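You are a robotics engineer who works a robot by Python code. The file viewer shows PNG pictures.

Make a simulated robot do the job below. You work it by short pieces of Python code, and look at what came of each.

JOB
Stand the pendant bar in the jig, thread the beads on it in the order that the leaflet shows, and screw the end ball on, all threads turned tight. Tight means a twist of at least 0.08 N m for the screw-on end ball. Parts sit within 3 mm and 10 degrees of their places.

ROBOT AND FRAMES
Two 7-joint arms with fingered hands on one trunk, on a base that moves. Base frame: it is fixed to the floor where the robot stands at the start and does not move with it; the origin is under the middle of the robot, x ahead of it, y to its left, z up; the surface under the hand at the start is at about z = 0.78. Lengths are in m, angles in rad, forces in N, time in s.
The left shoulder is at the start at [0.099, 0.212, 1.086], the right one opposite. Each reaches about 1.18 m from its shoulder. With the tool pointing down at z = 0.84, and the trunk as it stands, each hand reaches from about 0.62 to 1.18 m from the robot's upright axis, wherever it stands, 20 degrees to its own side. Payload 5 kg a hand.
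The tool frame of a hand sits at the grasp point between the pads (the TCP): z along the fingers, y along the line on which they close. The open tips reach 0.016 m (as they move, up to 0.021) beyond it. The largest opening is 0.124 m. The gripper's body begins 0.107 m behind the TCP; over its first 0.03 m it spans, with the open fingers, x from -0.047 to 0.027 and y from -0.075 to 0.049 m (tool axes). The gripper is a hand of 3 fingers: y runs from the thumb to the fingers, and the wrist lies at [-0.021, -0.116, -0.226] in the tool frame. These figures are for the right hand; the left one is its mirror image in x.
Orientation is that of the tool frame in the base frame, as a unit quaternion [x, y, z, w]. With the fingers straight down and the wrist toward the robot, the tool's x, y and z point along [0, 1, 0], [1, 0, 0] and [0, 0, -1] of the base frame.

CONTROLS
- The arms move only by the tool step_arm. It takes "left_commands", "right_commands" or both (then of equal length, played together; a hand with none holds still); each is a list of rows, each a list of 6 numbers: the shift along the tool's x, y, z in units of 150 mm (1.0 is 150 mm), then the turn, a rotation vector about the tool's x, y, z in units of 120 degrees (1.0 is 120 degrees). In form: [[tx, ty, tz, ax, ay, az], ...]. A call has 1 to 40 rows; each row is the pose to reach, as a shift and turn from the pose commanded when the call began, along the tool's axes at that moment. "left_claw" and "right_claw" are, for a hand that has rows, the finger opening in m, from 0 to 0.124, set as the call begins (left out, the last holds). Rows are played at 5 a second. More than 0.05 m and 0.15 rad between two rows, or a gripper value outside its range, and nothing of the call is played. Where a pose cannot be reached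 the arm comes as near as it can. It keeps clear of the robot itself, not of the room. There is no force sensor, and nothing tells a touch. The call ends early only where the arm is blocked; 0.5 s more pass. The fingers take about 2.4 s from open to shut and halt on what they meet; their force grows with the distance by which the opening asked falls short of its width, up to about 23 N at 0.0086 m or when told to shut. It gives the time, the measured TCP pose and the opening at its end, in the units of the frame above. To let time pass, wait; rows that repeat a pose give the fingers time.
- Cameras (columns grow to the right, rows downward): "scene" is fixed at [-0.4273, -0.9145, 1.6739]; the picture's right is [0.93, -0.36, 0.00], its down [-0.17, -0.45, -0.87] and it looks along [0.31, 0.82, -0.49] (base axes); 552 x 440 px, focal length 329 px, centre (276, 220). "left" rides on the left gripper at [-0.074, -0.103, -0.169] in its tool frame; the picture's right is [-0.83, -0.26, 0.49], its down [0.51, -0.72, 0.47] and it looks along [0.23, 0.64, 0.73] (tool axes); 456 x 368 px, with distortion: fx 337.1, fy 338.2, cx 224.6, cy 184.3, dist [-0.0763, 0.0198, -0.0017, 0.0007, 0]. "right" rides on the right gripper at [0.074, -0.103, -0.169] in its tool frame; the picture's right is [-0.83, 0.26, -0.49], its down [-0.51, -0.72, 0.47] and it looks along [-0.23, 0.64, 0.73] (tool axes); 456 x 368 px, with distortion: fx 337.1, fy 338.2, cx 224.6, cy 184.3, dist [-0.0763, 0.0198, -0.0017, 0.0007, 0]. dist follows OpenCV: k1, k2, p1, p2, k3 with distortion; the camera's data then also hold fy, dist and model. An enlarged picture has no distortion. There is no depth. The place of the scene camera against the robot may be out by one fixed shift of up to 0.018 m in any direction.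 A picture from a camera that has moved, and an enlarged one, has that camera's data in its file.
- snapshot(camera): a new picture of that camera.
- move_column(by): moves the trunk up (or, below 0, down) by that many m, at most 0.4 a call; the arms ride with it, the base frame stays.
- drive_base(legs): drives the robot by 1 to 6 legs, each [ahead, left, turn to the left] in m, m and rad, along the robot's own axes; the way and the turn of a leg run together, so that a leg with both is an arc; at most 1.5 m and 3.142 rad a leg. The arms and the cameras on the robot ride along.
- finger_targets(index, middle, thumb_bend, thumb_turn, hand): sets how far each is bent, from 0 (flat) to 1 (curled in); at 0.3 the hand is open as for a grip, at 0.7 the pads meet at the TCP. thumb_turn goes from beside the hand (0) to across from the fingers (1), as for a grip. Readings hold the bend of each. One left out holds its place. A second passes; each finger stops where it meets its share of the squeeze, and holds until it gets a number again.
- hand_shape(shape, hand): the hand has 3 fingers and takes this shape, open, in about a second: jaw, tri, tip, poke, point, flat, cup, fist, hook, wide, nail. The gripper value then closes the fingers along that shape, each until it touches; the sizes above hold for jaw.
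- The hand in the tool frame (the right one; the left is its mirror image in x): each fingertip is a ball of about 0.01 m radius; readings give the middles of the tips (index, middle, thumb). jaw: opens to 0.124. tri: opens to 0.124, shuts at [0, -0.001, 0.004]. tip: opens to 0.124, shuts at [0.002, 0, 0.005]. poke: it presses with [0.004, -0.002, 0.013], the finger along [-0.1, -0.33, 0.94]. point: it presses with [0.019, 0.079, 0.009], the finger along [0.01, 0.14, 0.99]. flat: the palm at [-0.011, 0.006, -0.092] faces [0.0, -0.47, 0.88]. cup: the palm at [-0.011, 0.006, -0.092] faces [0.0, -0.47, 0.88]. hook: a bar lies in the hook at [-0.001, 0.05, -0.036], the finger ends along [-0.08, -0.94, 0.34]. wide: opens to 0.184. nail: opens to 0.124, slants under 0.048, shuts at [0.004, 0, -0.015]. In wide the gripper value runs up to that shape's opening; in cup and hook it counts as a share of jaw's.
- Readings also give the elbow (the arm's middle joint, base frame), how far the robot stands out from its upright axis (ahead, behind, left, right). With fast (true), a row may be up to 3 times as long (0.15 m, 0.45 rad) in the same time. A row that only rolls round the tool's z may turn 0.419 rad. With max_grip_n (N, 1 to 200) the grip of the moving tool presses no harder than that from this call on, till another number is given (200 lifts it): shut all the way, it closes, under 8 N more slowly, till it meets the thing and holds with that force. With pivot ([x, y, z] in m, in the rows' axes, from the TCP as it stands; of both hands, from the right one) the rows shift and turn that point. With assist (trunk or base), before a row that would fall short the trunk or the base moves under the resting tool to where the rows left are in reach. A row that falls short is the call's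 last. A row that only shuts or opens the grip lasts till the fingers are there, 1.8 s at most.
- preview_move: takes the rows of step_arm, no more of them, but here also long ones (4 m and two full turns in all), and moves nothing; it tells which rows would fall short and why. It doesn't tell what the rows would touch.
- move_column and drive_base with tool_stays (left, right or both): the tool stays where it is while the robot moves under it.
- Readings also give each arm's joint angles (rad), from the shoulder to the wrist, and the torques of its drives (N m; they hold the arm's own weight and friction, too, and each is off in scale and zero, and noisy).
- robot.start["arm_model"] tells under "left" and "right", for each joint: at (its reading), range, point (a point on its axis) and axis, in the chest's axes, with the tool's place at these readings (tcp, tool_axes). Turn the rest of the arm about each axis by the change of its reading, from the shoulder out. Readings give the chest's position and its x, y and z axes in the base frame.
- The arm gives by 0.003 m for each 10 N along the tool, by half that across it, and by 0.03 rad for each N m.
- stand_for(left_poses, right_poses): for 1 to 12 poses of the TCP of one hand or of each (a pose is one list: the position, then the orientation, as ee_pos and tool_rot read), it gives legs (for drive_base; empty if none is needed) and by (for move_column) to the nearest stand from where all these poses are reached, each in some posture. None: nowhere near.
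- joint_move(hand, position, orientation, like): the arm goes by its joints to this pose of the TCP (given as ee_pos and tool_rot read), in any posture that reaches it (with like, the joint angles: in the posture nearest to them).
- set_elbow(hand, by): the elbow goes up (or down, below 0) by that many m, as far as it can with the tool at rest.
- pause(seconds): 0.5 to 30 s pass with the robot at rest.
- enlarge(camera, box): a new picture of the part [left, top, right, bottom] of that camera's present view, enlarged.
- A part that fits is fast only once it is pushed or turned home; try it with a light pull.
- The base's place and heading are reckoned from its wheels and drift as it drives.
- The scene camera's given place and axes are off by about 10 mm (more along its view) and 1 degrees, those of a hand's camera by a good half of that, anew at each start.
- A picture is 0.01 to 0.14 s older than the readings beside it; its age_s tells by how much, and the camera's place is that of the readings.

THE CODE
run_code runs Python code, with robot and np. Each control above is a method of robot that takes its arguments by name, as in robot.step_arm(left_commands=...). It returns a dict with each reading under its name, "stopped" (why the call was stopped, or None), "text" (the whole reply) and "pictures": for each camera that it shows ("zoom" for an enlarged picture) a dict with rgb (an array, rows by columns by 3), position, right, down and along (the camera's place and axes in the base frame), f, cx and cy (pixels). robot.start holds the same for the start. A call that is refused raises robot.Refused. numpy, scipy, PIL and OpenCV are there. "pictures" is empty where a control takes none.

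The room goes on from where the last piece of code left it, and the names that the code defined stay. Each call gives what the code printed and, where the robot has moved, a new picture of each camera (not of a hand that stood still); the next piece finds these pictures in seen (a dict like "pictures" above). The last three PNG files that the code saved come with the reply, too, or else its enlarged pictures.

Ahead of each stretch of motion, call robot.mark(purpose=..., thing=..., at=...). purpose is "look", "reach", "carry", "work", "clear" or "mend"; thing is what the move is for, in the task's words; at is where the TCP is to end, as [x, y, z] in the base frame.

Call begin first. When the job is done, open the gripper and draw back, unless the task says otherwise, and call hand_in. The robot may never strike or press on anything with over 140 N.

Request:
begin()

```text
The code runs in /workdir/runs/start0.
clock: 0.0
left_ee_pos: [0.5504, 0.3825, 1.0928]
left_tool_rot: [0.707, 0.707, -0.001, 0.0]
left_finger_gap: 0.1236
left_shape: jaw
left_bend: [0.3, 0.3, 0.3, 0.97]
left_fingertips: [[-0.0086, 0.071, 0.0044], [0.0156, 0.0715, 0.0041], [0.0004, -0.0717, 0.0018]]
left_joint angles: [1.538, 1.281, -0.159, 2.279, 1.426, -1.836, 0.75]
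left_joint torques: [19.2, 16.57, 11.21, -2.24, -0.85, 1.16, 0.21]
left_elbow: [0.2313, 0.6703, 1.0257]
right_ee_pos: [0.7378, -0.2404, 1.0477]
right_tool_rot: [0.707, 0.707, 0.0, 0.0]
right_finger_gap: 0.1238
right_shape: jaw
right_bend: [0.3, 0.3, 0.3, 0.97]
right_fingertips: [[0.0091, 0.0708, 0.0043], [-0.0157, 0.0715, 0.0053], [-0.0004, -0.0713, 0.0024]]
right_joint angles: [1.939, 0.892, -0.796, 2.0, -2.053, 1.772, -2.299]
right_joint torques: [34.43, -0.24, 13.08, 0.1, -1.24, -0.41, -0.14]
right_elbow: [0.4156, -0.5697, 1.0266]
trunk travel left (down, up): [-0.275, 0.288]
robot x, y, heading: [-0.002, 0.0005, 0.002]
stands out: [0.834, 0.297, 0.762, 0.663]
chest position: [0.0826, -0.0003, 1.0975]
chest axes: [[0.8074, 0.0, -0.59], [0.0, 1.0, 0.0], [0.59, 0.0, 0.8074]]
at 0 s; pictures: scene, right, left
```

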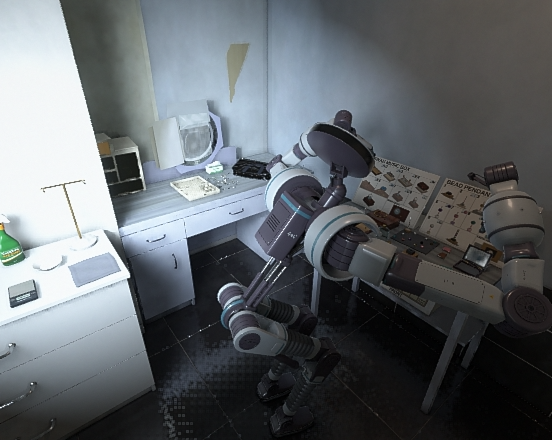

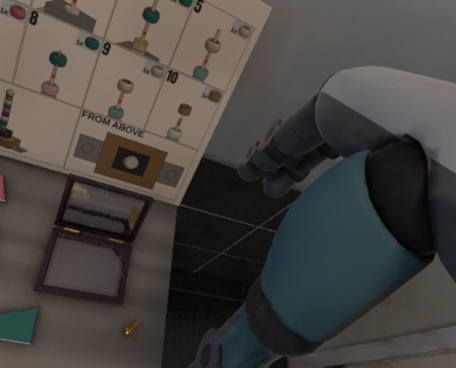

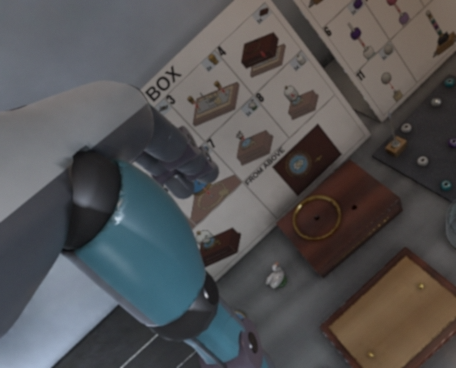

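```python
from PIL import Image
import cv2
print(robot.start.keys())
for k,v in robot.start['pictures'].items():
    print(k,{kk:(vv if kk!='rgb' else vv.shape) for kk,vv in v.items()})
def save(p,name,scale=1,gain=1.0):
    im=p['rgb'].astype(np.float32)
    if gain!=1.0:
        im=255*(np.clip(im/255,0,1)**(1/gain))
    im=np.clip(im,0,255).astype(np.uint8)
    if scale!=1: im=cv2.resize(im,None,fx=scale,fy=scale,interpolation=cv2.INTER_CUBIC)
    Image.fromarray(im).save(name)
r=robot.enlarge(camera='scene',box=[350,140,520,310]); z1=r['pictures']['zoom']; print(z1['rgb'].shape); save(z1,'a.png',2,1.5)
r=robot.enlarge(camera='scene',box=[420,165,505,250]); z2=r['pictures']['zoom']; save(z2,'b.png',2,1.5)
r=robot.enlarge(camera='scene',box=[380,205,470,285]); z3=r['pictures']['zoom']; save(z3,'c.png',2,1.5)
print(r['text'])
```

```text
dict_keys(['stopped', 'text', 'clock', 'left_ee_pos', 'left_tool_rot', 'left_finger_gap', 'left_shape', 'left_bend', 'left_fingertips', 'left_joint angles', 'left_joint torques', 'left_elbow', 'right_ee_pos', 'right_tool_rot', 'right_finger_gap', 'right_shape', 'right_bend', 'right_fingertips', 'right_joint angles', 'right_joint torques', 'right_elbow', 'trunk travel left (down, up)', 'robot x, y, heading', 'stands out', 'chest position', 'chest axes', 'pictures', 'arm_model'])
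scene {'position': array([-0.4273, -0.9145,  1.6739]), 'right': array([ 0.9334, -0.3589,  0.    ]), 'down': array([-0.1747, -0.4543, -0.8736]), 'along': array([ 0.3135,  0.8154, -0.4867]), 'f': 329.2, 'cx': 276.0, 'cy': 220.0, 'age_s': 0.076, 'rgb': (440, 552, 3)}
right {'position': array([ 0.6356, -0.1676,  1.2181]), 'right': array([ 0.2607, -0.8297,  0.4936]), 'down': array([-0.7212, -0.5073, -0.4718]), 'along': array([ 0.6418, -0.233 , -0.7306]), 'f': 337.1, 'cx': 224.6, 'cy': 184.3, 'fy': 338.2, 'dist': array([-0.0763,  0.0198, -0.0017,  0.0007,  0.    ]), 'model': 'radial', 'age_s': 0.047, 'rgb': (368, 456, 3)}
left {'position': array([0.4507, 0.3085, 1.2616]), 'right': array([-0.2624, -0.8292, -0.4935]), 'down': array([-0.7208,  0.5085, -0.471 ]), 'along': array([ 0.6415,  0.2322, -0.7311]), 'f': 337.1, 'cx': 224.6, 'cy': 184.3, 'fy': 338.2, 'dist': array([-0.0763,  0.0198, -0.0017,  0.0007,  0.    ]), 'model': 'radial', 'age_s': 0.022, 'rgb': (368, 456, 3)}
(440, 552, 3)
5.50 times; it has an f, cx and cy of its own
at 0 s; pictures: a.png, b.png, c.png
```

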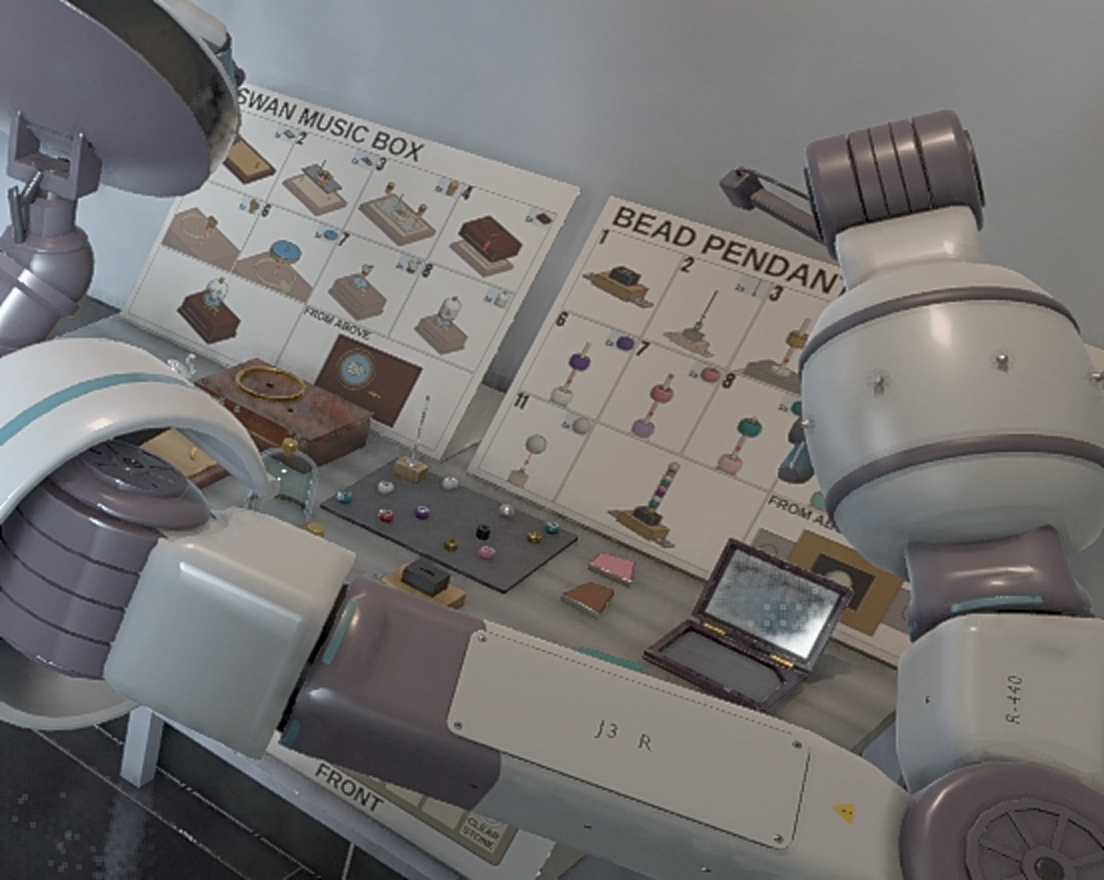

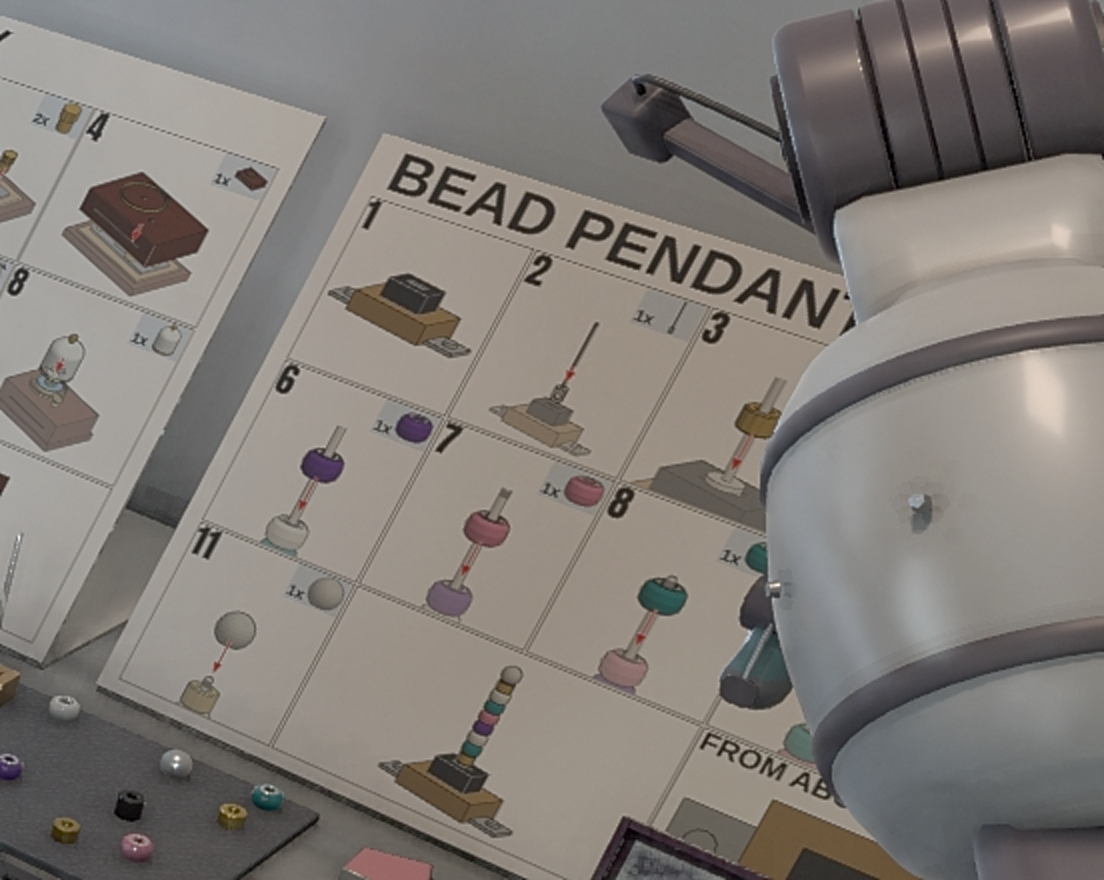

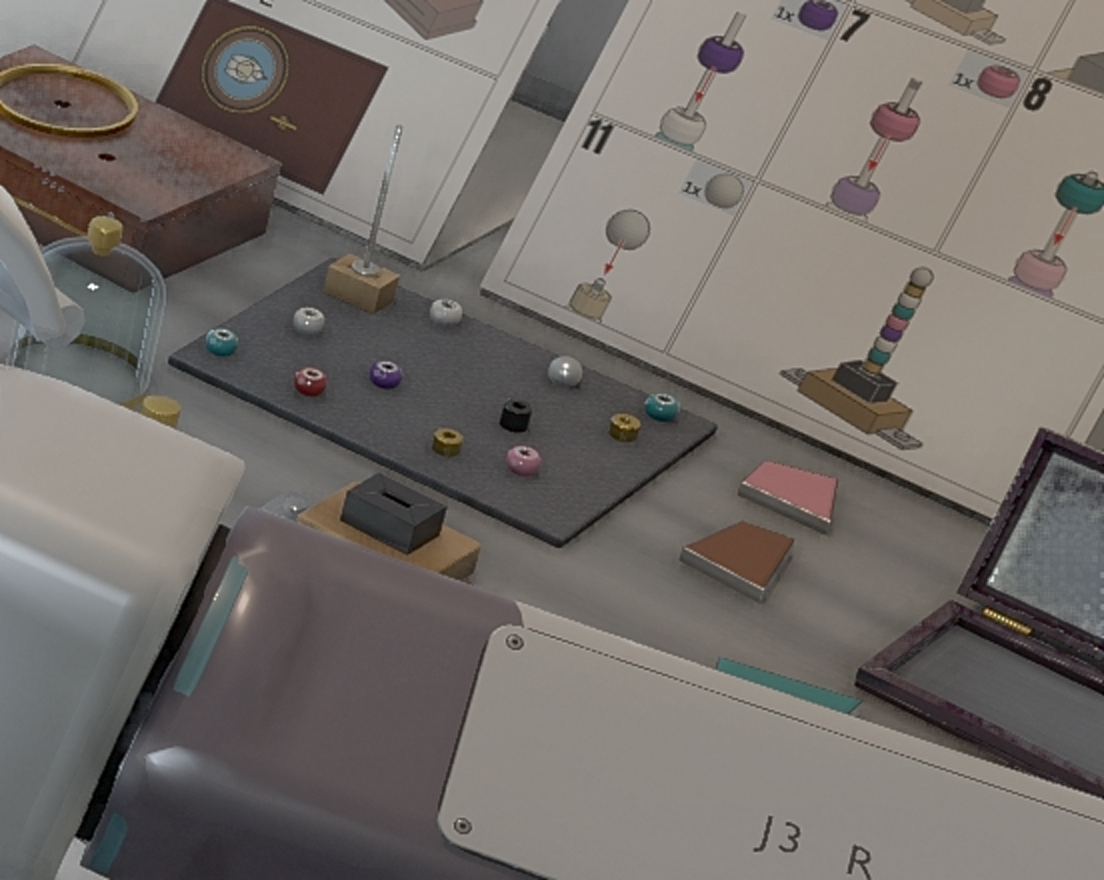

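```python
r=robot.enlarge(camera='right',box=[0,0,270,215]); zr=r['pictures']['zoom']; print(zr['rgb'].shape); save(zr,'a.png',2,1.5)
r=robot.enlarge(camera='left',box=[300,0,456,126]); zl=r['pictures']['zoom']; save(zl,'b.png',2,1.5)
r=robot.enlarge(camera='left',box=[350,65,456,215]); zl2=r['pictures']['zoom']; save(zl2,'c.png',2,1.5)
print({kk:(vv if kk!='rgb' else vv.shape) for kk,vv in zl2.items()})
print(robot.start['arm_model'])
```

```text
(373, 456, 3)
{'position': array([0.4507, 0.3085, 1.2616]), 'right': array([-0.2624, -0.8292, -0.4935]), 'down': array([-0.7208,  0.5085, -0.471 ]), 'along': array([ 0.6415,  0.2322, -0.7311]), 'f': 808.4, 'cx': -131.2, 'cy': 295.7, 'age_s': 0.022, 'rgb': (373, 456, 3)}
{'left': {'at': [1.53833, 1.28055, -0.15952, 2.27853, 1.42576, -1.83591, 0.74979], 'range': [[-1.15192, 2.96706], [-0.40143, 2.56563], [-2.56563, 2.56563], [0.03491, 2.51327], [-2.86234, 2.86234], [-2.00713, 2.00713], [-3.00197, 3.00197]], 'point': [[0.02, 0.1279, 0.0], [0.02, 0.2117, 0.0], [0.0611, 0.3492, -0.0013], [0.1635, 0.6685, 0.0308], [0.1691, 0.6006, 0.1597], [0.1553, 0.4032, 0.3856], [0.2079, 0.4032, 0.3696]], 'axis': [[0.0, -1.0, 0.0], [0.0325, 0.0, 0.9995], [-0.2861, -0.9582, 0.0093], [0.9403, -0.2826, -0.1896], [0.046, 0.6575, -0.7521], [-0.1978, -0.732, -0.652], [-0.957, 0.0003, 0.29]], 'slides': [False, False, False, False, False, False, False], 'tcp': [0.3818, 0.3818, 0.2718], 'tool_axes': [[0.0002, 1.0, -0.0003], [0.8076, 0.0, 0.5898], [0.5898, -0.0004, -0.8076]]}, 'right': {'at': [1.93941, 0.89117, -0.79552, 2.00085, -2.05198, 1.77186, -2.29808], 'range': [[-1.15192, 2.96706], [-0.40143, 2.56563], [-2.56563, 2.56563], [0.03491, 2.51327], [-2.86234, 2.86234], [-2.00713, 2.00713], [-3.00197, 3.00197]], 'point': [[0.02, -0.128, 0.0], [0.02, -0.2117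, 0.0], [0.1041, -0.3234, 0.0325], [0.31, -0.5677, 0.139], [0.3328, -0.4829, 0.2554], [0.332, -0.263, 0.4599], [0.3846, -0.263, 0.4439]], 'axis': [[0.0, -1.0, 0.0], [0.3603, 0.0, -0.9328], [0.5863, -0.7778, 0.2265], [-0.7652, -0.4399, 0.4701], [-0.0026, 0.7323, 0.681], [-0.2166, 0.6645, -0.7153], [0.9571, 0.0, -0.2897]], 'slides': [False, False, False, False, False, False, False], 'tcp': [0.5585, -0.2417, 0.3461], 'tool_axes': [[-0.0002, 1.0, -0.0005], [0.8074, 0.0004, 0.59], [0.59, -0.0003, -0.8074]]}}
at 0 s; pictures: a.png, b.png, c.png
```

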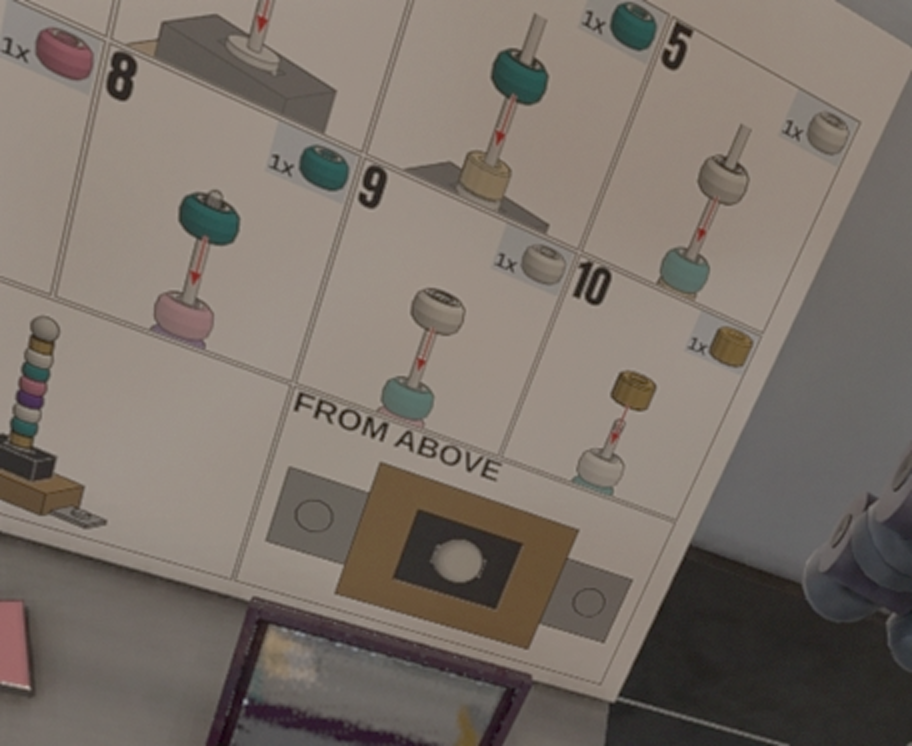

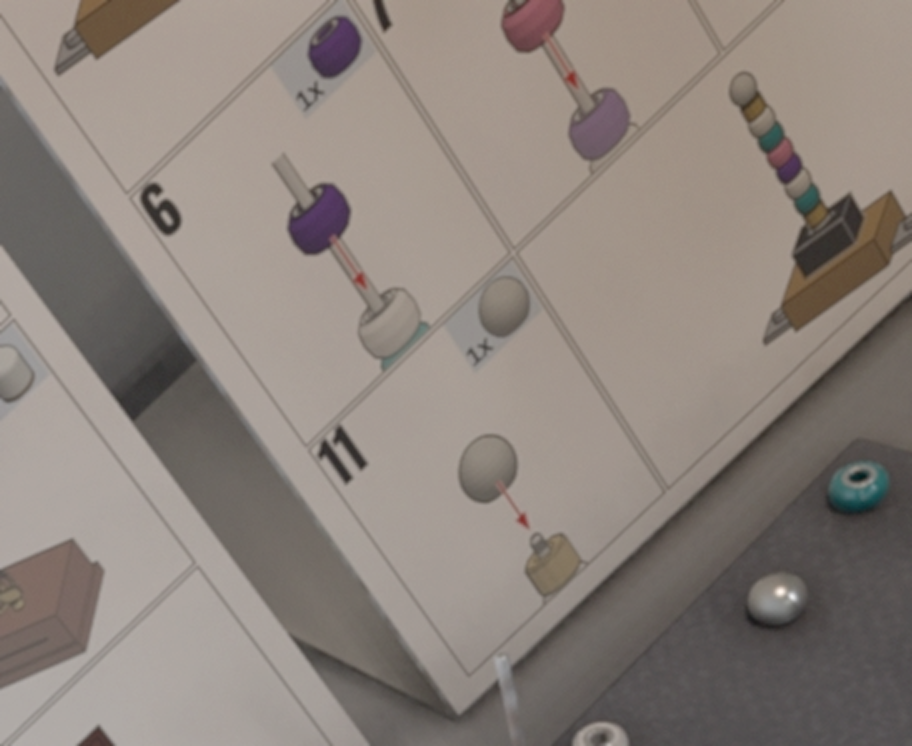

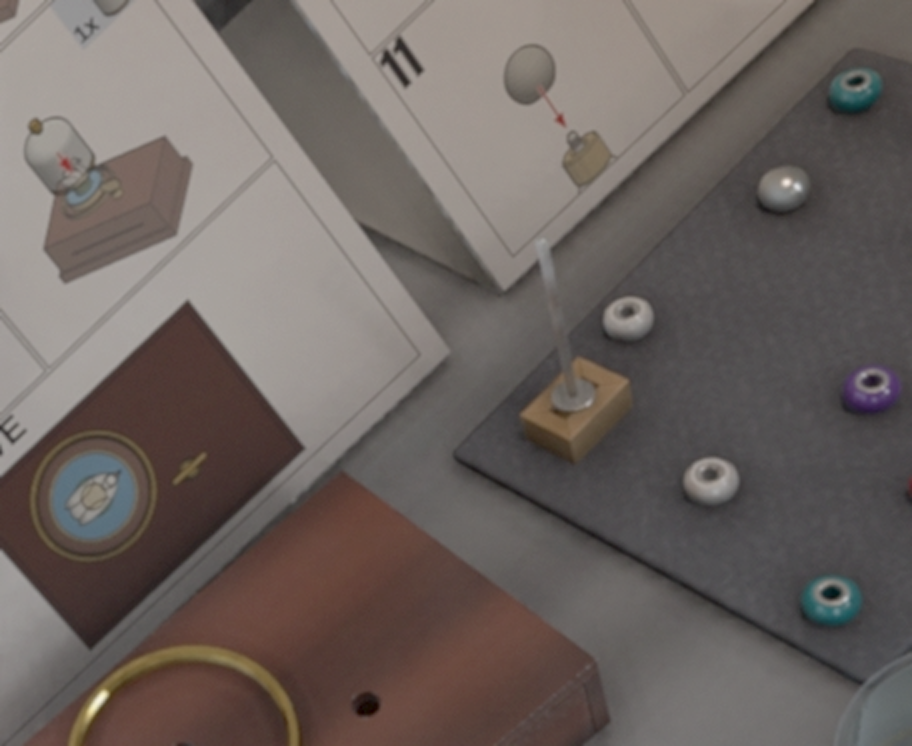

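```python
from scipy.spatial.transform import Rotation as Rot
np.set_printoptions(precision=4,suppress=True,linewidth=150)
def ray(p,u,v):
    if 'dist' in p and p.get('dist') is not None:
        K=np.array([[p['f'],0,p['cx']],[0,p.get('fy',p['f']),p['cy']],[0,0,1]])
        x,y=cv2.undistortPoints(np.array([[[u,v]]],float),K,np.array(p['dist']))[0,0]
    else:
        x=(u-p['cx'])/p['f']; y=(v-p['cy'])/p.get('fy',p['f'])
    d=np.array(p['right'])*x+np.array(p['down'])*y+np.array(p['along'])
    return np.array(p['position']),d/np.linalg.norm(d)
def proj(p,X):
    X=np.atleast_2d(X)-np.array(p['position'])
    c=np.stack([X@p['right'],X@p['down'],X@p['along']],1)
    x=c[:,0]/c[:,2]; y=c[:,1]/c[:,2]
    if 'dist' in p and p.get('dist') is not None:
        k1,k2,p1,p2,k3=p['dist']; r2=x*x+y*y
        s=1+k1*r2+k2*r2*r2+k3*r2**3
        x,y=x*s+2*p1*x*y+p2*(r2+2*x*x), y*s+p1*(r2+2*y*y)+2*p2*x*y
    return np.stack([p['f']*x+p['cx'],p.get('fy',p['f'])*y+p['cy']],1).squeeze()
def onz(p,u,v,z):
    o,d=ray(p,u,v); return o+d*(z-o[2])/d[2]
def tri(rays):
    A=np.zeros((3,3)); b=np.zeros(3)
    for o,d in rays:
        M=np.eye(3)-np.outer(d,d); A+=M; b+=M@o
    X=np.linalg.solve(A,b)
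    return X,[np.linalg.norm(np.cross(X-o,d)) for o,d in rays]
def h(u): return (u-0.5)/2   # from 2x picture
sc={'teal_l':(221,341),'white_l':(309,320),'white_b':(446,312),'purple':(386,373),'ball':(565,371),'teal_r':(662,406),'bartop':(399,126),'collar':(365,266),
    'red':(310,381),'gold_f':(447,441),'black':(515,415),'pink':(524,459),'gold_r':(625,426)}
lf={'teal_l':(831,600),'white_l':(711,480),'white_b':(629,318),'purple':(872,389),'ball':(784,189),'teal_r':(855,90),'bartop':(542,241),'collar':(573,396)}
for k in lf:
    print(k,*tri([ray(z3,*map(h,sc[k])),ray(zl2,*map(h,lf[k]))]))
for k in sc: print(k,onz(z3,*map(h,sc[k]),0.788))
print('jig',onz(z3,h(395),h(498),0.81))
r=robot.enlarge(camera='scene',box=[395,235,435,275]); z4=r['pictures']['zoom']; save(z4,'a.png',2,1.5); print(r['text'])
r=robot.enlarge(camera='scene',box=[440,180,475,215]); z5=r['pictures']['zoom']; save(z5,'b.png',2,1.5)
r=robot.enlarge(camera='left',box=[370,115,420,165]); z6=r['pictures']['zoom']; save(z6,'c.png',2,1.5)
```

```text
teal_l [0.6375 0.1748 0.8071] [np.float64(0.009411141694472658), np.float64(0.009411141694472621)]
white_l [0.6852 0.1751 0.8077] [np.float64(0.008283581339722427), np.float64(0.00828358133972257)]
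white_b [0.7475 0.1591 0.8074] [np.float64(0.006787358249403544), np.float64(0.006787358249403279)]
purple [0.6879 0.1279 0.8062] [np.float64(0.0074797562961370165), np.float64(0.0074797562961369645)]
ball [0.7624 0.1013 0.8058] [np.float64(0.005692479245555535), np.float64(0.0056924792455554235)]
teal_r [0.7829 0.0652 0.8039] [np.float64(0.005008649660923422), np.float64(0.005008649660923304)]
bartop [0.7241 0.1894 0.894 ] [np.float64(0.006033204784010692), np.float64(0.006033204784010802)]
collar [0.7248 0.1896 0.82  ] [np.float64(0.007189923130375052), np.float64(0.007189923130375065)]
teal_l [0.6479 0.197  0.788 ]
white_l [0.6984 0.1975 0.788 ]
white_b [0.7631 0.1802 0.788 ]
purple [0.7001 0.1474 0.788 ]
ball [0.7775 0.1194 0.788 ]
teal_r [0.7968 0.0806 0.788 ]
bartop [0.8693 0.3352 0.788 ]
collar [0.7566 0.2279 0.788 ]
red [0.6632 0.1543 0.788 ]
gold_f [0.6866 0.0925 0.788 ]
black [0.7298 0.0985 0.788 ]
pink [0.7081 0.069  0.788 ]
gold_r [0.7691 0.0738 0.788 ]
jig [0.608  0.0407 0.81  ]
11.00 times; it has an f, cx and cy of its own
at 0 s; pictures: a.png, b.png, c.png
```

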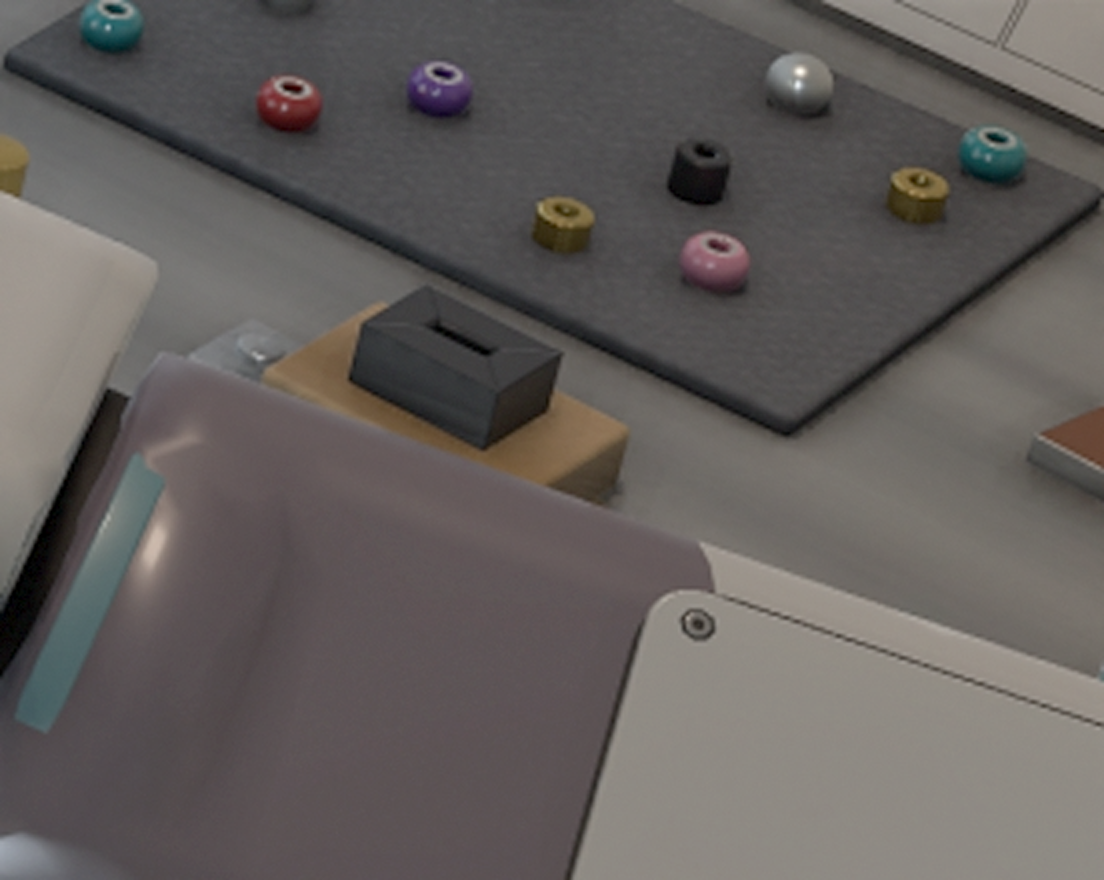

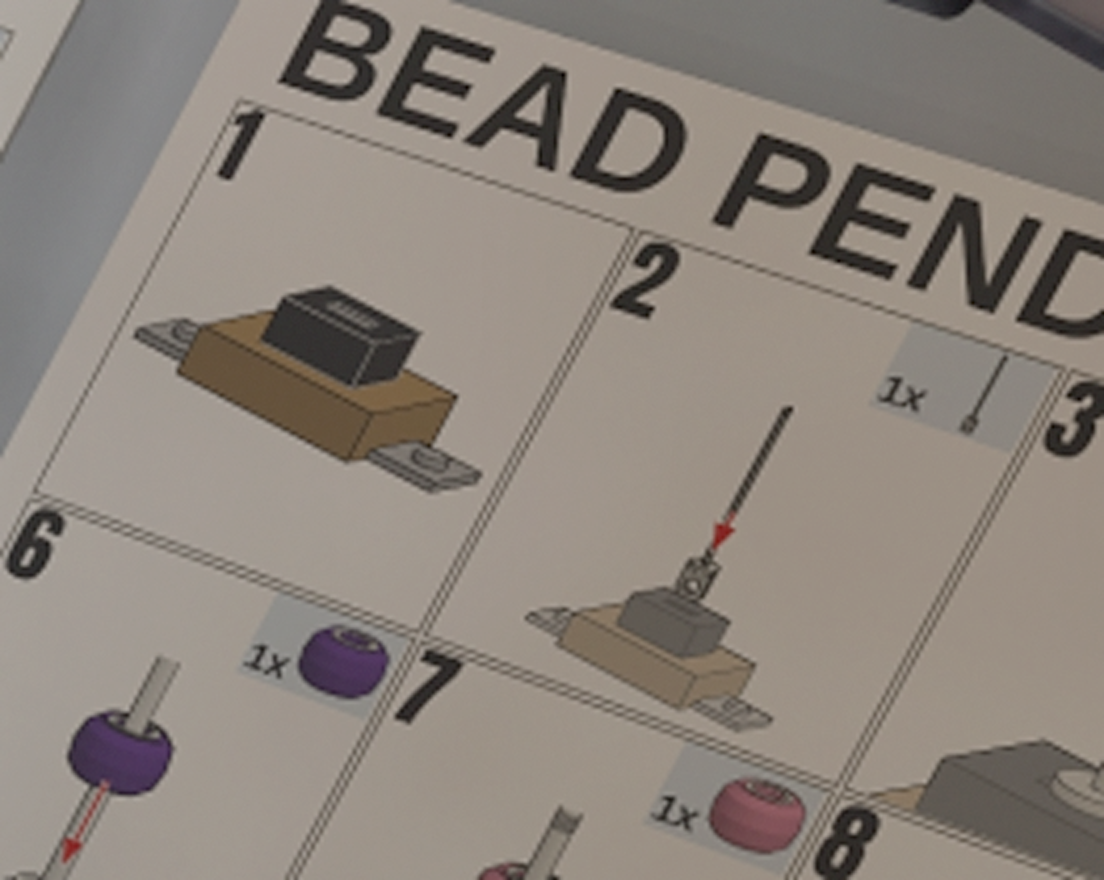

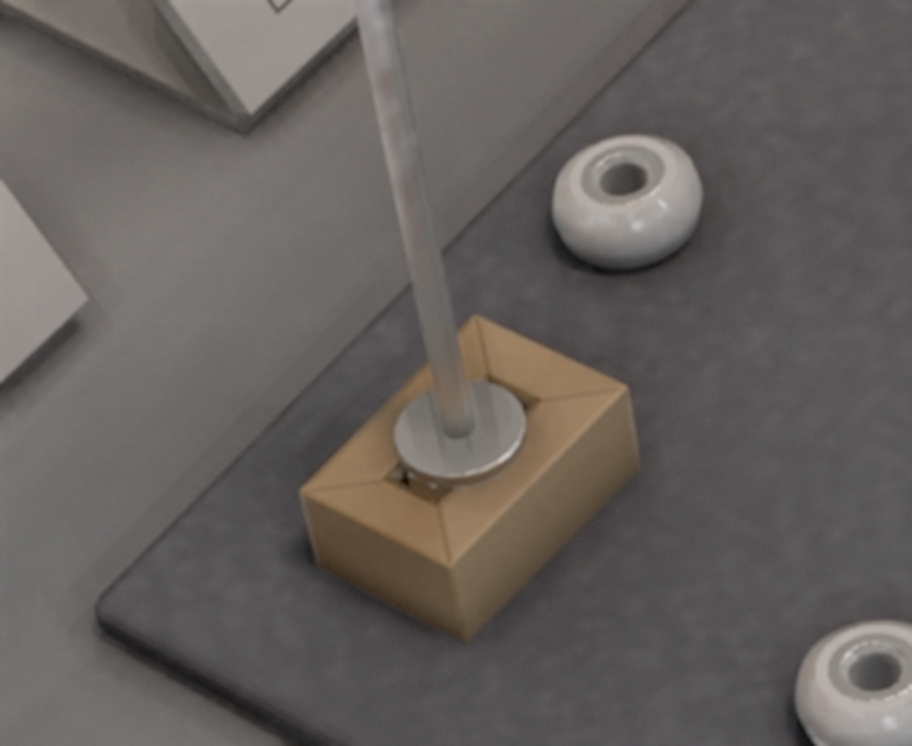

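```python
from scipy.optimize import least_squares
AM=robot.start['arm_model']
S=robot.start
def fk_chest(hand,q):
    m=AM[hand]; T=np.eye(4)
    for i in range(7):
        a=np.array(m['axis'][i]); a=a/np.linalg.norm(a); p=np.array(m['point'][i])
        Ti=np.eye(4); Ti[:3,:3]=Rot.from_rotvec(a*(q[i]-m['at'][i])).as_matrix(); Ti[:3,3]=p-Ti[:3,:3]@p
        T=T@Ti
    T0=np.eye(4); T0[:3,:3]=np.array(m['tool_axes']).T; T0[:3,3]=m['tcp']
    return T@T0
def chestT(r):
    T=np.eye(4); T[:3,:3]=np.array(r['chest axes']).T; T[:3,3]=r['chest position']; return T
for hnd in ['left','right']:
    print(chestT(S)@fk_chest(hnd,S[hnd+'_joint angles']), S[hnd+'_ee_pos'])
P0={k:onz(zl2,*map(h,lf[k]),0.789) for k in lf if k not in('bartop','collar')}
for k in P0: print(k,P0[k],onz(z3,*map(h,sc[k]),0.789)-P0[k])
print(onz(zl2,*map(h,lf['collar']),0.80))
r=robot.enlarge(camera='right',box=[220,110,320,210]); save(r['pictures']['zoom'],'a.png',2,2)
r=robot.enlarge(camera='left',box=[130,110,230,210]); save(r['pictures']['zoom'],'b.png',2,2)
r=robot.enlarge(camera='scene',box=[330,170,552,350]); save(r['pictures']['zoom'],'c.png',2,1.7)
```

```text
[[-0.0002  1.     -0.0002  0.551 ]
 [ 1.      0.0002 -0.0001  0.3815]
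 [-0.0001 -0.0002 -1.      1.0917]
 [ 0.      0.      0.      1.    ]] [0.5504, 0.3825, 1.0928]
[[ 0.0009  1.     -0.0005  0.7381]
 [ 1.     -0.0009 -0.0016 -0.2429]
 [-0.0015 -0.0005 -1.      1.047 ]
 [ 0.      0.      0.      1.    ]] [0.7378, -0.2404, 1.0477]
teal_l [0.6547 0.1642 0.789 ] [-0.008   0.0315  0.    ]
white_l [0.704  0.1651 0.789 ] [-0.0069  0.0311  0.    ]
white_b [0.7676 0.1494 0.789 ] [-0.0058  0.0296  0.    ]
purple [0.705  0.1167 0.789 ] [-0.0062  0.0295  0.    ]
ball [0.7807 0.0902 0.789 ] [-0.0045  0.0281  0.    ]
teal_r [0.7999 0.054  0.789 ] [-0.0045  0.0255  0.    ]
[0.7456 0.1805 0.8   ]
at 0 s; pictures: a.png, b.png, c.png
```

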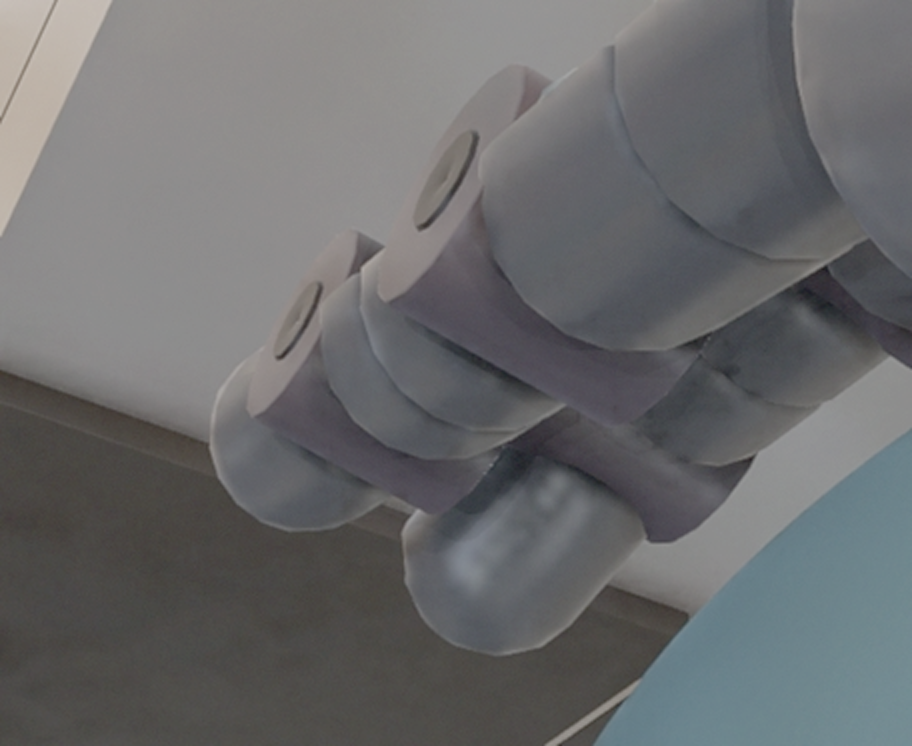

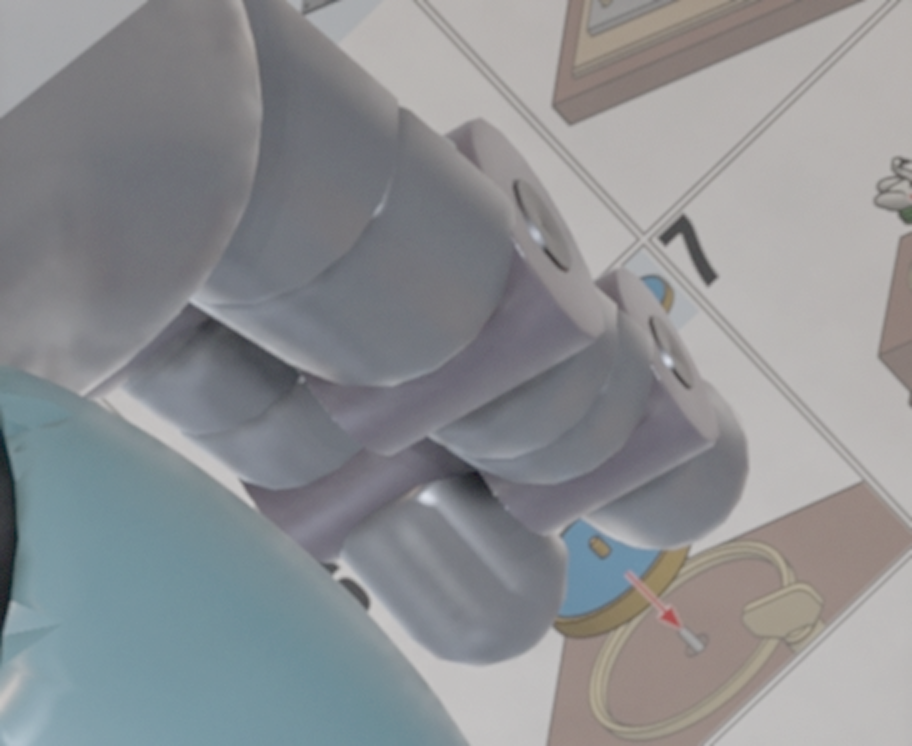

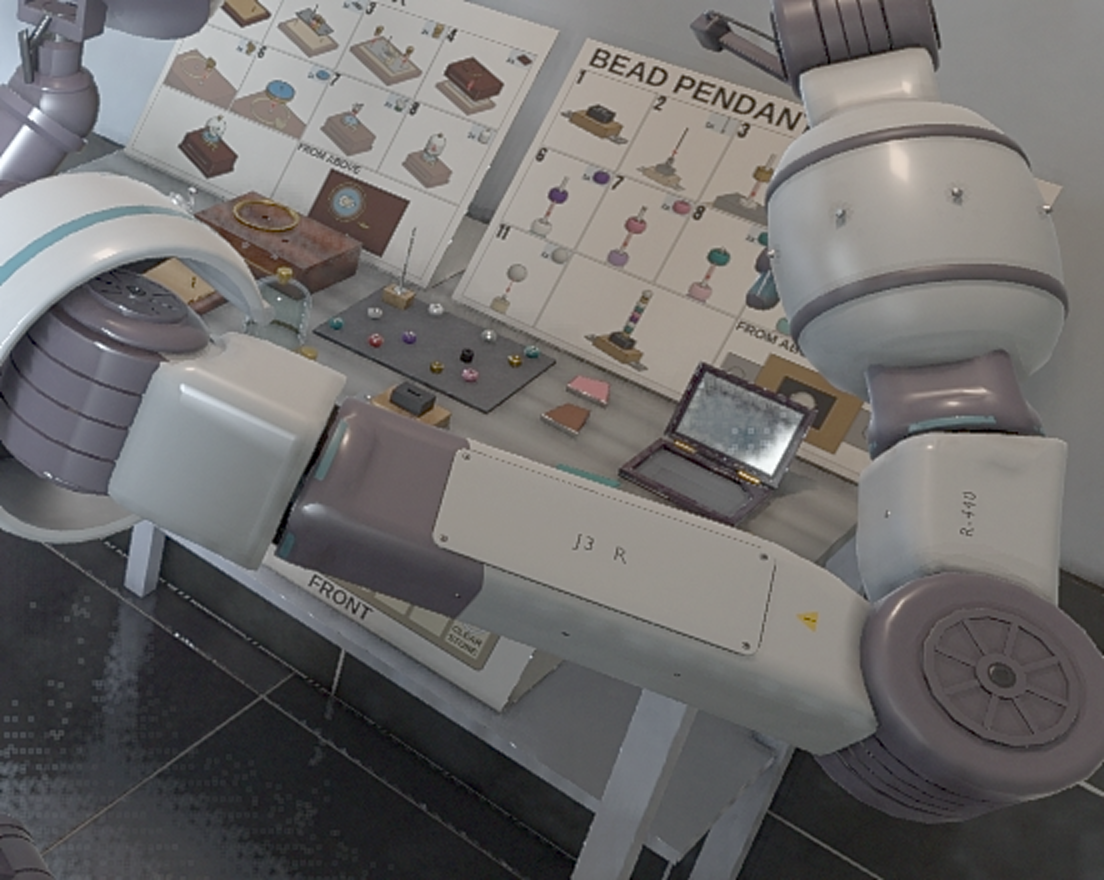

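```python
R0=np.array([[0,1,0],[1,0,0],[0,0,-1.]])
def Rdown(yaw_deg): return Rot.from_euler('z',yaw_deg,degrees=True).as_matrix()@R0
def meas(r,hand): return np.array(r[hand+'_ee_pos']),Rot.from_quat(r[hand+'_tool_rot']).as_matrix()
cmd={hn:meas(S,hn) for hn in ['left','right']}
def row(hand,p,R,base=None):
    p0,Rc=base or cmd[hand]
    return list(Rc.T@(np.array(p)-p0)/0.15)+list(Rot.from_matrix(Rc.T@R).as_rotvec()/np.radians(120))
def ik(hand,p,R,q0,r=S):
    C=chestT(r); lo,hi=np.array(AM[hand]['range']).T
    def f(q):
        T=C@fk_chest(hand,q)
        return np.r_[(T[:3,3]-p)*100,Rot.from_matrix(T[:3,:3]@R.T).as_rotvec()*30,(q-q0)*0.05]
    s=least_squares(f,np.clip(q0,lo+0.051,hi-0.051),bounds=(lo+0.05,hi-0.05))
    return s.x,np.linalg.norm(s.fun[:6])
def joints_pts(hand,q,r=S):
    m=AM[hand]; T=chestT(r); out=[]
    for i in range(7):
        a=np.array(m['axis'][i]); a=a/np.linalg.norm(a); p=np.array(m['point'][i])
        out.append(T[:3,:3]@p+T[:3,3])
        Ti=np.eye(4); Ti[:3,:3]=Rot.from_rotvec(a*(q[i]-m['at'][i])).as_matrix(); Ti[:3,3]=p-Ti[:3,:3]@p
        T=T@Ti
    return np.array(out)
ql=np.array(S['left_joint angles']); qr=np.array(S['right_joint angles'])
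J=np.array([0.615,0.011,0.885])
for sgn in (1,-1):
    q=ql.copy()
    for y in range(0,200*sgn,20*sgn):
        q,e=ik('left',J,Rdown(y),q); print(y,q,round(e,3),joints_pts('left',q)[3])
rows=[row('left',[0.745,0.18,0.93],Rdown(0)),row('left',[0.745,0.18,0.86],Rdown(0)),row('left',[0.615,0.011,0.92],Rdown(0)),row('left',[0.615,0.011,0.87],Rdown(0)),row('left',[0.655,0.165,0.795],Rdown(0)),row('left',[0.69,0.06,0.795],Rdown(0))]
print(robot.preview_move(left_commands=rows)['text'])
```

```text
0 [ 1.7769  0.5518 -1.0645  2.3081  0.7662 -1.9571  1.3496] 0.0 [0.4921 0.4355 0.9268]
20 [ 2.1226  0.5484 -1.4291  2.2635  0.9719 -1.9571  1.9011] 0.0 [0.5246 0.4305 1.057 ]
40 [ 2.3428  0.4647 -1.6515  2.1843  1.2143 -1.9571  2.3384] 0.0 [0.5385 0.3938 1.1452]
60 [ 2.4537  0.3811 -1.7675  2.083   1.4528 -1.9571  2.6834] 0.0 [0.5433 0.3566 1.1929]
80 [ 2.6446  0.2758 -1.9792  1.9727  1.7575 -1.8013  2.952 ] 0.0 [0.5289 0.3099 1.274 ]
100 [ 2.9171  0.0485 -2.3444  1.8294  2.2043 -1.5009  2.952 ] 1.54 [0.4769 0.2089 1.381 ]
120 [ 2.9171 -0.064  -2.513   1.6515  2.5245 -1.5095  2.952 ] 4.491 [0.4772 0.1597 1.3761]
140 [ 2.9171  0.0103 -2.5156  1.5993  2.6721 -1.5555  2.952 ] 9.783 [0.4791 0.1952 1.3777]
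160 [ 2.857   0.1046 -2.5156  1.5303  2.7828 -1.5823  2.952 ] 16.98 [0.4955 0.2404 1.3539]
180 [ 2.7802  0.2217 -2.5156  1.4885  2.8123 -1.5619  2.952 ] 24.426 [0.5093 0.296  1.3191]
0 [ 1.7769  0.5518 -1.0645  2.3081  0.7662 -1.9571  1.3496] 0.0 [0.4921 0.4355 0.9268]
-20 [ 1.7547  0.6394 -1.0218  2.3099  0.8714 -1.7084  1.0252] 0.0 [0.4695 0.4723 0.9287]
-40 [ 1.7298  0.6973 -0.9759  2.2684  1.0391 -1.5042  0.6601] 0.0 [0.4516 0.4958 0.9282]
-60 [ 1.7103  0.7125 -0.9354  2.1915  1.2552 -1.3927  0.2565] 0.0 [0.4447 0.5023 0.9247]
-80 [ 1.7004  0.6844 -0.9036  2.0914  1.4778 -1.3981 -0.1499] 0.0 [0.4501 0.492  0.9184]
-100 [ 1.7069  0.6265 -0.8897  1.9814  1.6642 -1.4974 -0.5165] 0.0 [0.465  0.4693 0.9137]
-120 [ 1.7296  0.5545 -0.8981  1.874   1.8006 -1.6493 -0.8328] 0.0 [0.4843 0.4394 0.9139]
-140 [ 1.7611  0.4792 -0.9241  1.7805  1.8908 -1.8233 -1.1107] 0.0 [0.5039 0.4065 0.9185]
-160 [ 1.834   0.4315 -1.0193  1.7109  1.9706 -1.9571 -1.3868] 0.0 [0.523  0.3837 0.9424]
-180 [ 2.0403  0.4343 -1.3042  1.673   2.0943 -1.9571 -1.7372] 0.0 [0.5431 0.3813 1.0229]
every row is in reach
left fingertips at the last pose, as now bent (base frame): [[0.762, 0.051, 0.79], [0.762, 0.076, 0.789], [0.619, 0.06, 0.792]]
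at 0 s; pictures: scene
```

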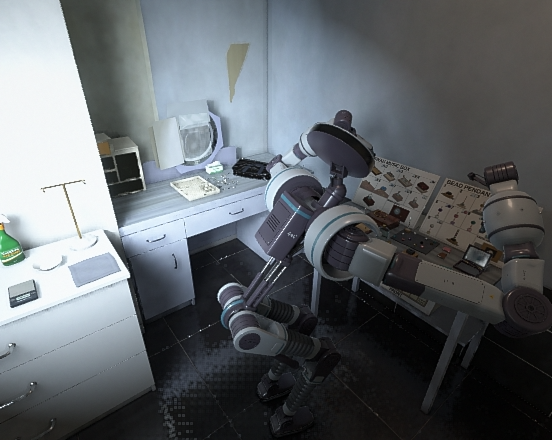

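```python
CAMT={}
for hn in ['left','right']:
    p,R=meas(S,hn); c=S['pictures'][hn]
    CAMT[hn]=(R.T@(c['position']-p), R.T@np.array([c['right'],c['down'],c['along']]).T)
    print(hn,CAMT[hn])
def look_pose(hand,cam,target,pix,roll):
    t,Rc=CAMT[hand]
    a=np.array(target)-cam; a/=np.linalg.norm(a)
    r_=np.cross(a,[0,0,1]); r_/=np.linalg.norm(r_); d=np.cross(a,r_)
    W=np.array([r_,d,a]).T@Rot.from_euler('z',roll,degrees=True).as_matrix()
    v=np.array([(pix[0]-224.6)/337.1,(pix[1]-184.3)/338.2,1]); v/=np.linalg.norm(v)
    ax=np.cross(v,[0,0,1]); Q=Rot.from_rotvec(ax/np.linalg.norm(ax)*np.arccos(v[2])).as_matrix()
    R=W@Q@Rc.T
    return cam-R@t,R
cam=np.array([0.57,-0.34,0.94])
for roll in range(-120,61,30):
    p,R=look_pose('right',cam,[0.615,0.011,0.86],(140,150),roll)
    q,e=ik('right',p,R,qr); jp=joints_pts('right',q)
    print(roll,'tcp',p,'ang',round(np.degrees(Rot.from_matrix(cmd['right'][1].T@R).magnitude())),'q',q,round(e,2),'elbow',jp[3],'wrist',jp[5])
# slot directions
blk=[onz(z6,h(u),h(v),0.80) for u,v in [(302,490),(478,316),(627,387),(452,566)]]
print(np.array(blk)); 
for a,b in [(0,1),(3,2)]: d=blk[b]-blk[a]; print(np.degrees(np.arctan2(d[1],d[0])),np.linalg.norm(d))
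jg=[onz(z4,h(u),h(v),0.81) for u,v in [(361,325),(427,286),(563,353),(496,393)]]
print(np.array(jg))
for a,b in [(0,3),(1,2),(0,1),(3,2)]: d=jg[b]-jg[a]; print(np.degrees(np.arctan2(d[1],d[0])),np.linalg.norm(d))
mat=[onz(z3,h(u),h(v),0.783) for u,v in [(170,358),(560,543),(717,427)]]
print(np.array(mat))
```

```text
left (array([-0.0742, -0.0999, -0.1686]), array([[-0.8285,  0.5092,  0.2332],
       [-0.2617, -0.7201,  0.6425],
       [ 0.495 ,  0.4713,  0.7299]]))
right (array([ 0.0728, -0.1022, -0.1704]), array([[-0.8297, -0.5073, -0.233 ],
       [ 0.2607, -0.7212,  0.6418],
       [-0.4936,  0.4718,  0.7306]]))
-120 tcp [ 0.625  -0.1382  0.9724] ang 149 q [ 2.9171  1.1063 -2.3918  2.1392 -2.8123 -0.5335 -2.952 ] 15.55 elbow [ 0.2943 -0.6288  1.2207] wrist [ 0.5921 -0.3238  1.0998]
-90 tcp [ 0.6588 -0.1481  0.9482] ang 126 q [ 2.9013  1.1288 -2.5156  2.0817 -2.8123 -0.6057 -2.952 ] 2.11 elbow [ 0.2886 -0.6355  1.2073] wrist [ 0.6016 -0.3677  1.044 ]
-60 tcp [ 0.6752 -0.1588  0.9103] ang 105 q [ 2.821   1.0827 -2.5156  1.973  -2.8123 -0.6703 -2.5243] 0.31 elbow [ 0.3134 -0.6247  1.2029] wrist [ 0.635  -0.3858  1.0136]
-30 tcp [ 0.67   -0.1676  0.8689] ang 88 q [ 2.7263  1.0476 -2.5088  1.8873 -2.8123 -0.7214 -2.0587] 0.0 elbow [ 0.336  -0.6158  1.1895] wrist [ 0.6564 -0.3991  0.9734]
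0 tcp [ 0.6444 -0.1721  0.835 ] ang 77 q [ 1.0052  0.6982 -0.1349  2.1123 -1.5709  1.2742 -2.952 ] 13.18 elbow [ 0.267  -0.5159  0.7548] wrist [ 0.5906 -0.3485  1.0069]
30 tcp [ 0.6054 -0.171   0.8177] ang 75 q [ 0.9207  0.215   0.2733  1.9114 -1.5709  1.8306 -2.952 ] 2.08 elbow [ 0.2648 -0.3236  0.6497] wrist [ 0.6213 -0.4123  0.8974]
60 tcp [ 0.5634 -0.1647  0.8217] ang 82 q [ 0.7421  0.5276  0.0791  1.9658 -1.3154  1.4798 -2.5793] 0.0 elbow [ 0.18   -0.4554  0.6803] wrist [ 0.5826 -0.4153  0.8609]
[[0.749  0.1953 0.8   ]
 [0.7568 0.1714 0.8   ]
 [0.7406 0.1658 0.8   ]
 [0.7324 0.1894 0.8   ]]
-71.93491619671212 0.025149995279041135
-70.84235383850788 0.024977500806063202
[[0.5917 0.0511 0.81  ]
 [0.6148 0.058  0.81  ]
 [0.6241 0.0275 0.81  ]
 [0.6008 0.0208 0.81  ]]
-73.17888367166255 0.031653048975666634
-72.90517808442087 0.03183439395955498
16.472258557300567 0.024085725577357844
16.04665934123894 0.024239567774590992
[[0.6223 0.1996 0.783 ]
 [0.6825 0.0181 0.783 ]
 [0.8137 0.0639 0.783 ]]
at 0 s; pictures: none, as the robot has not moved
```

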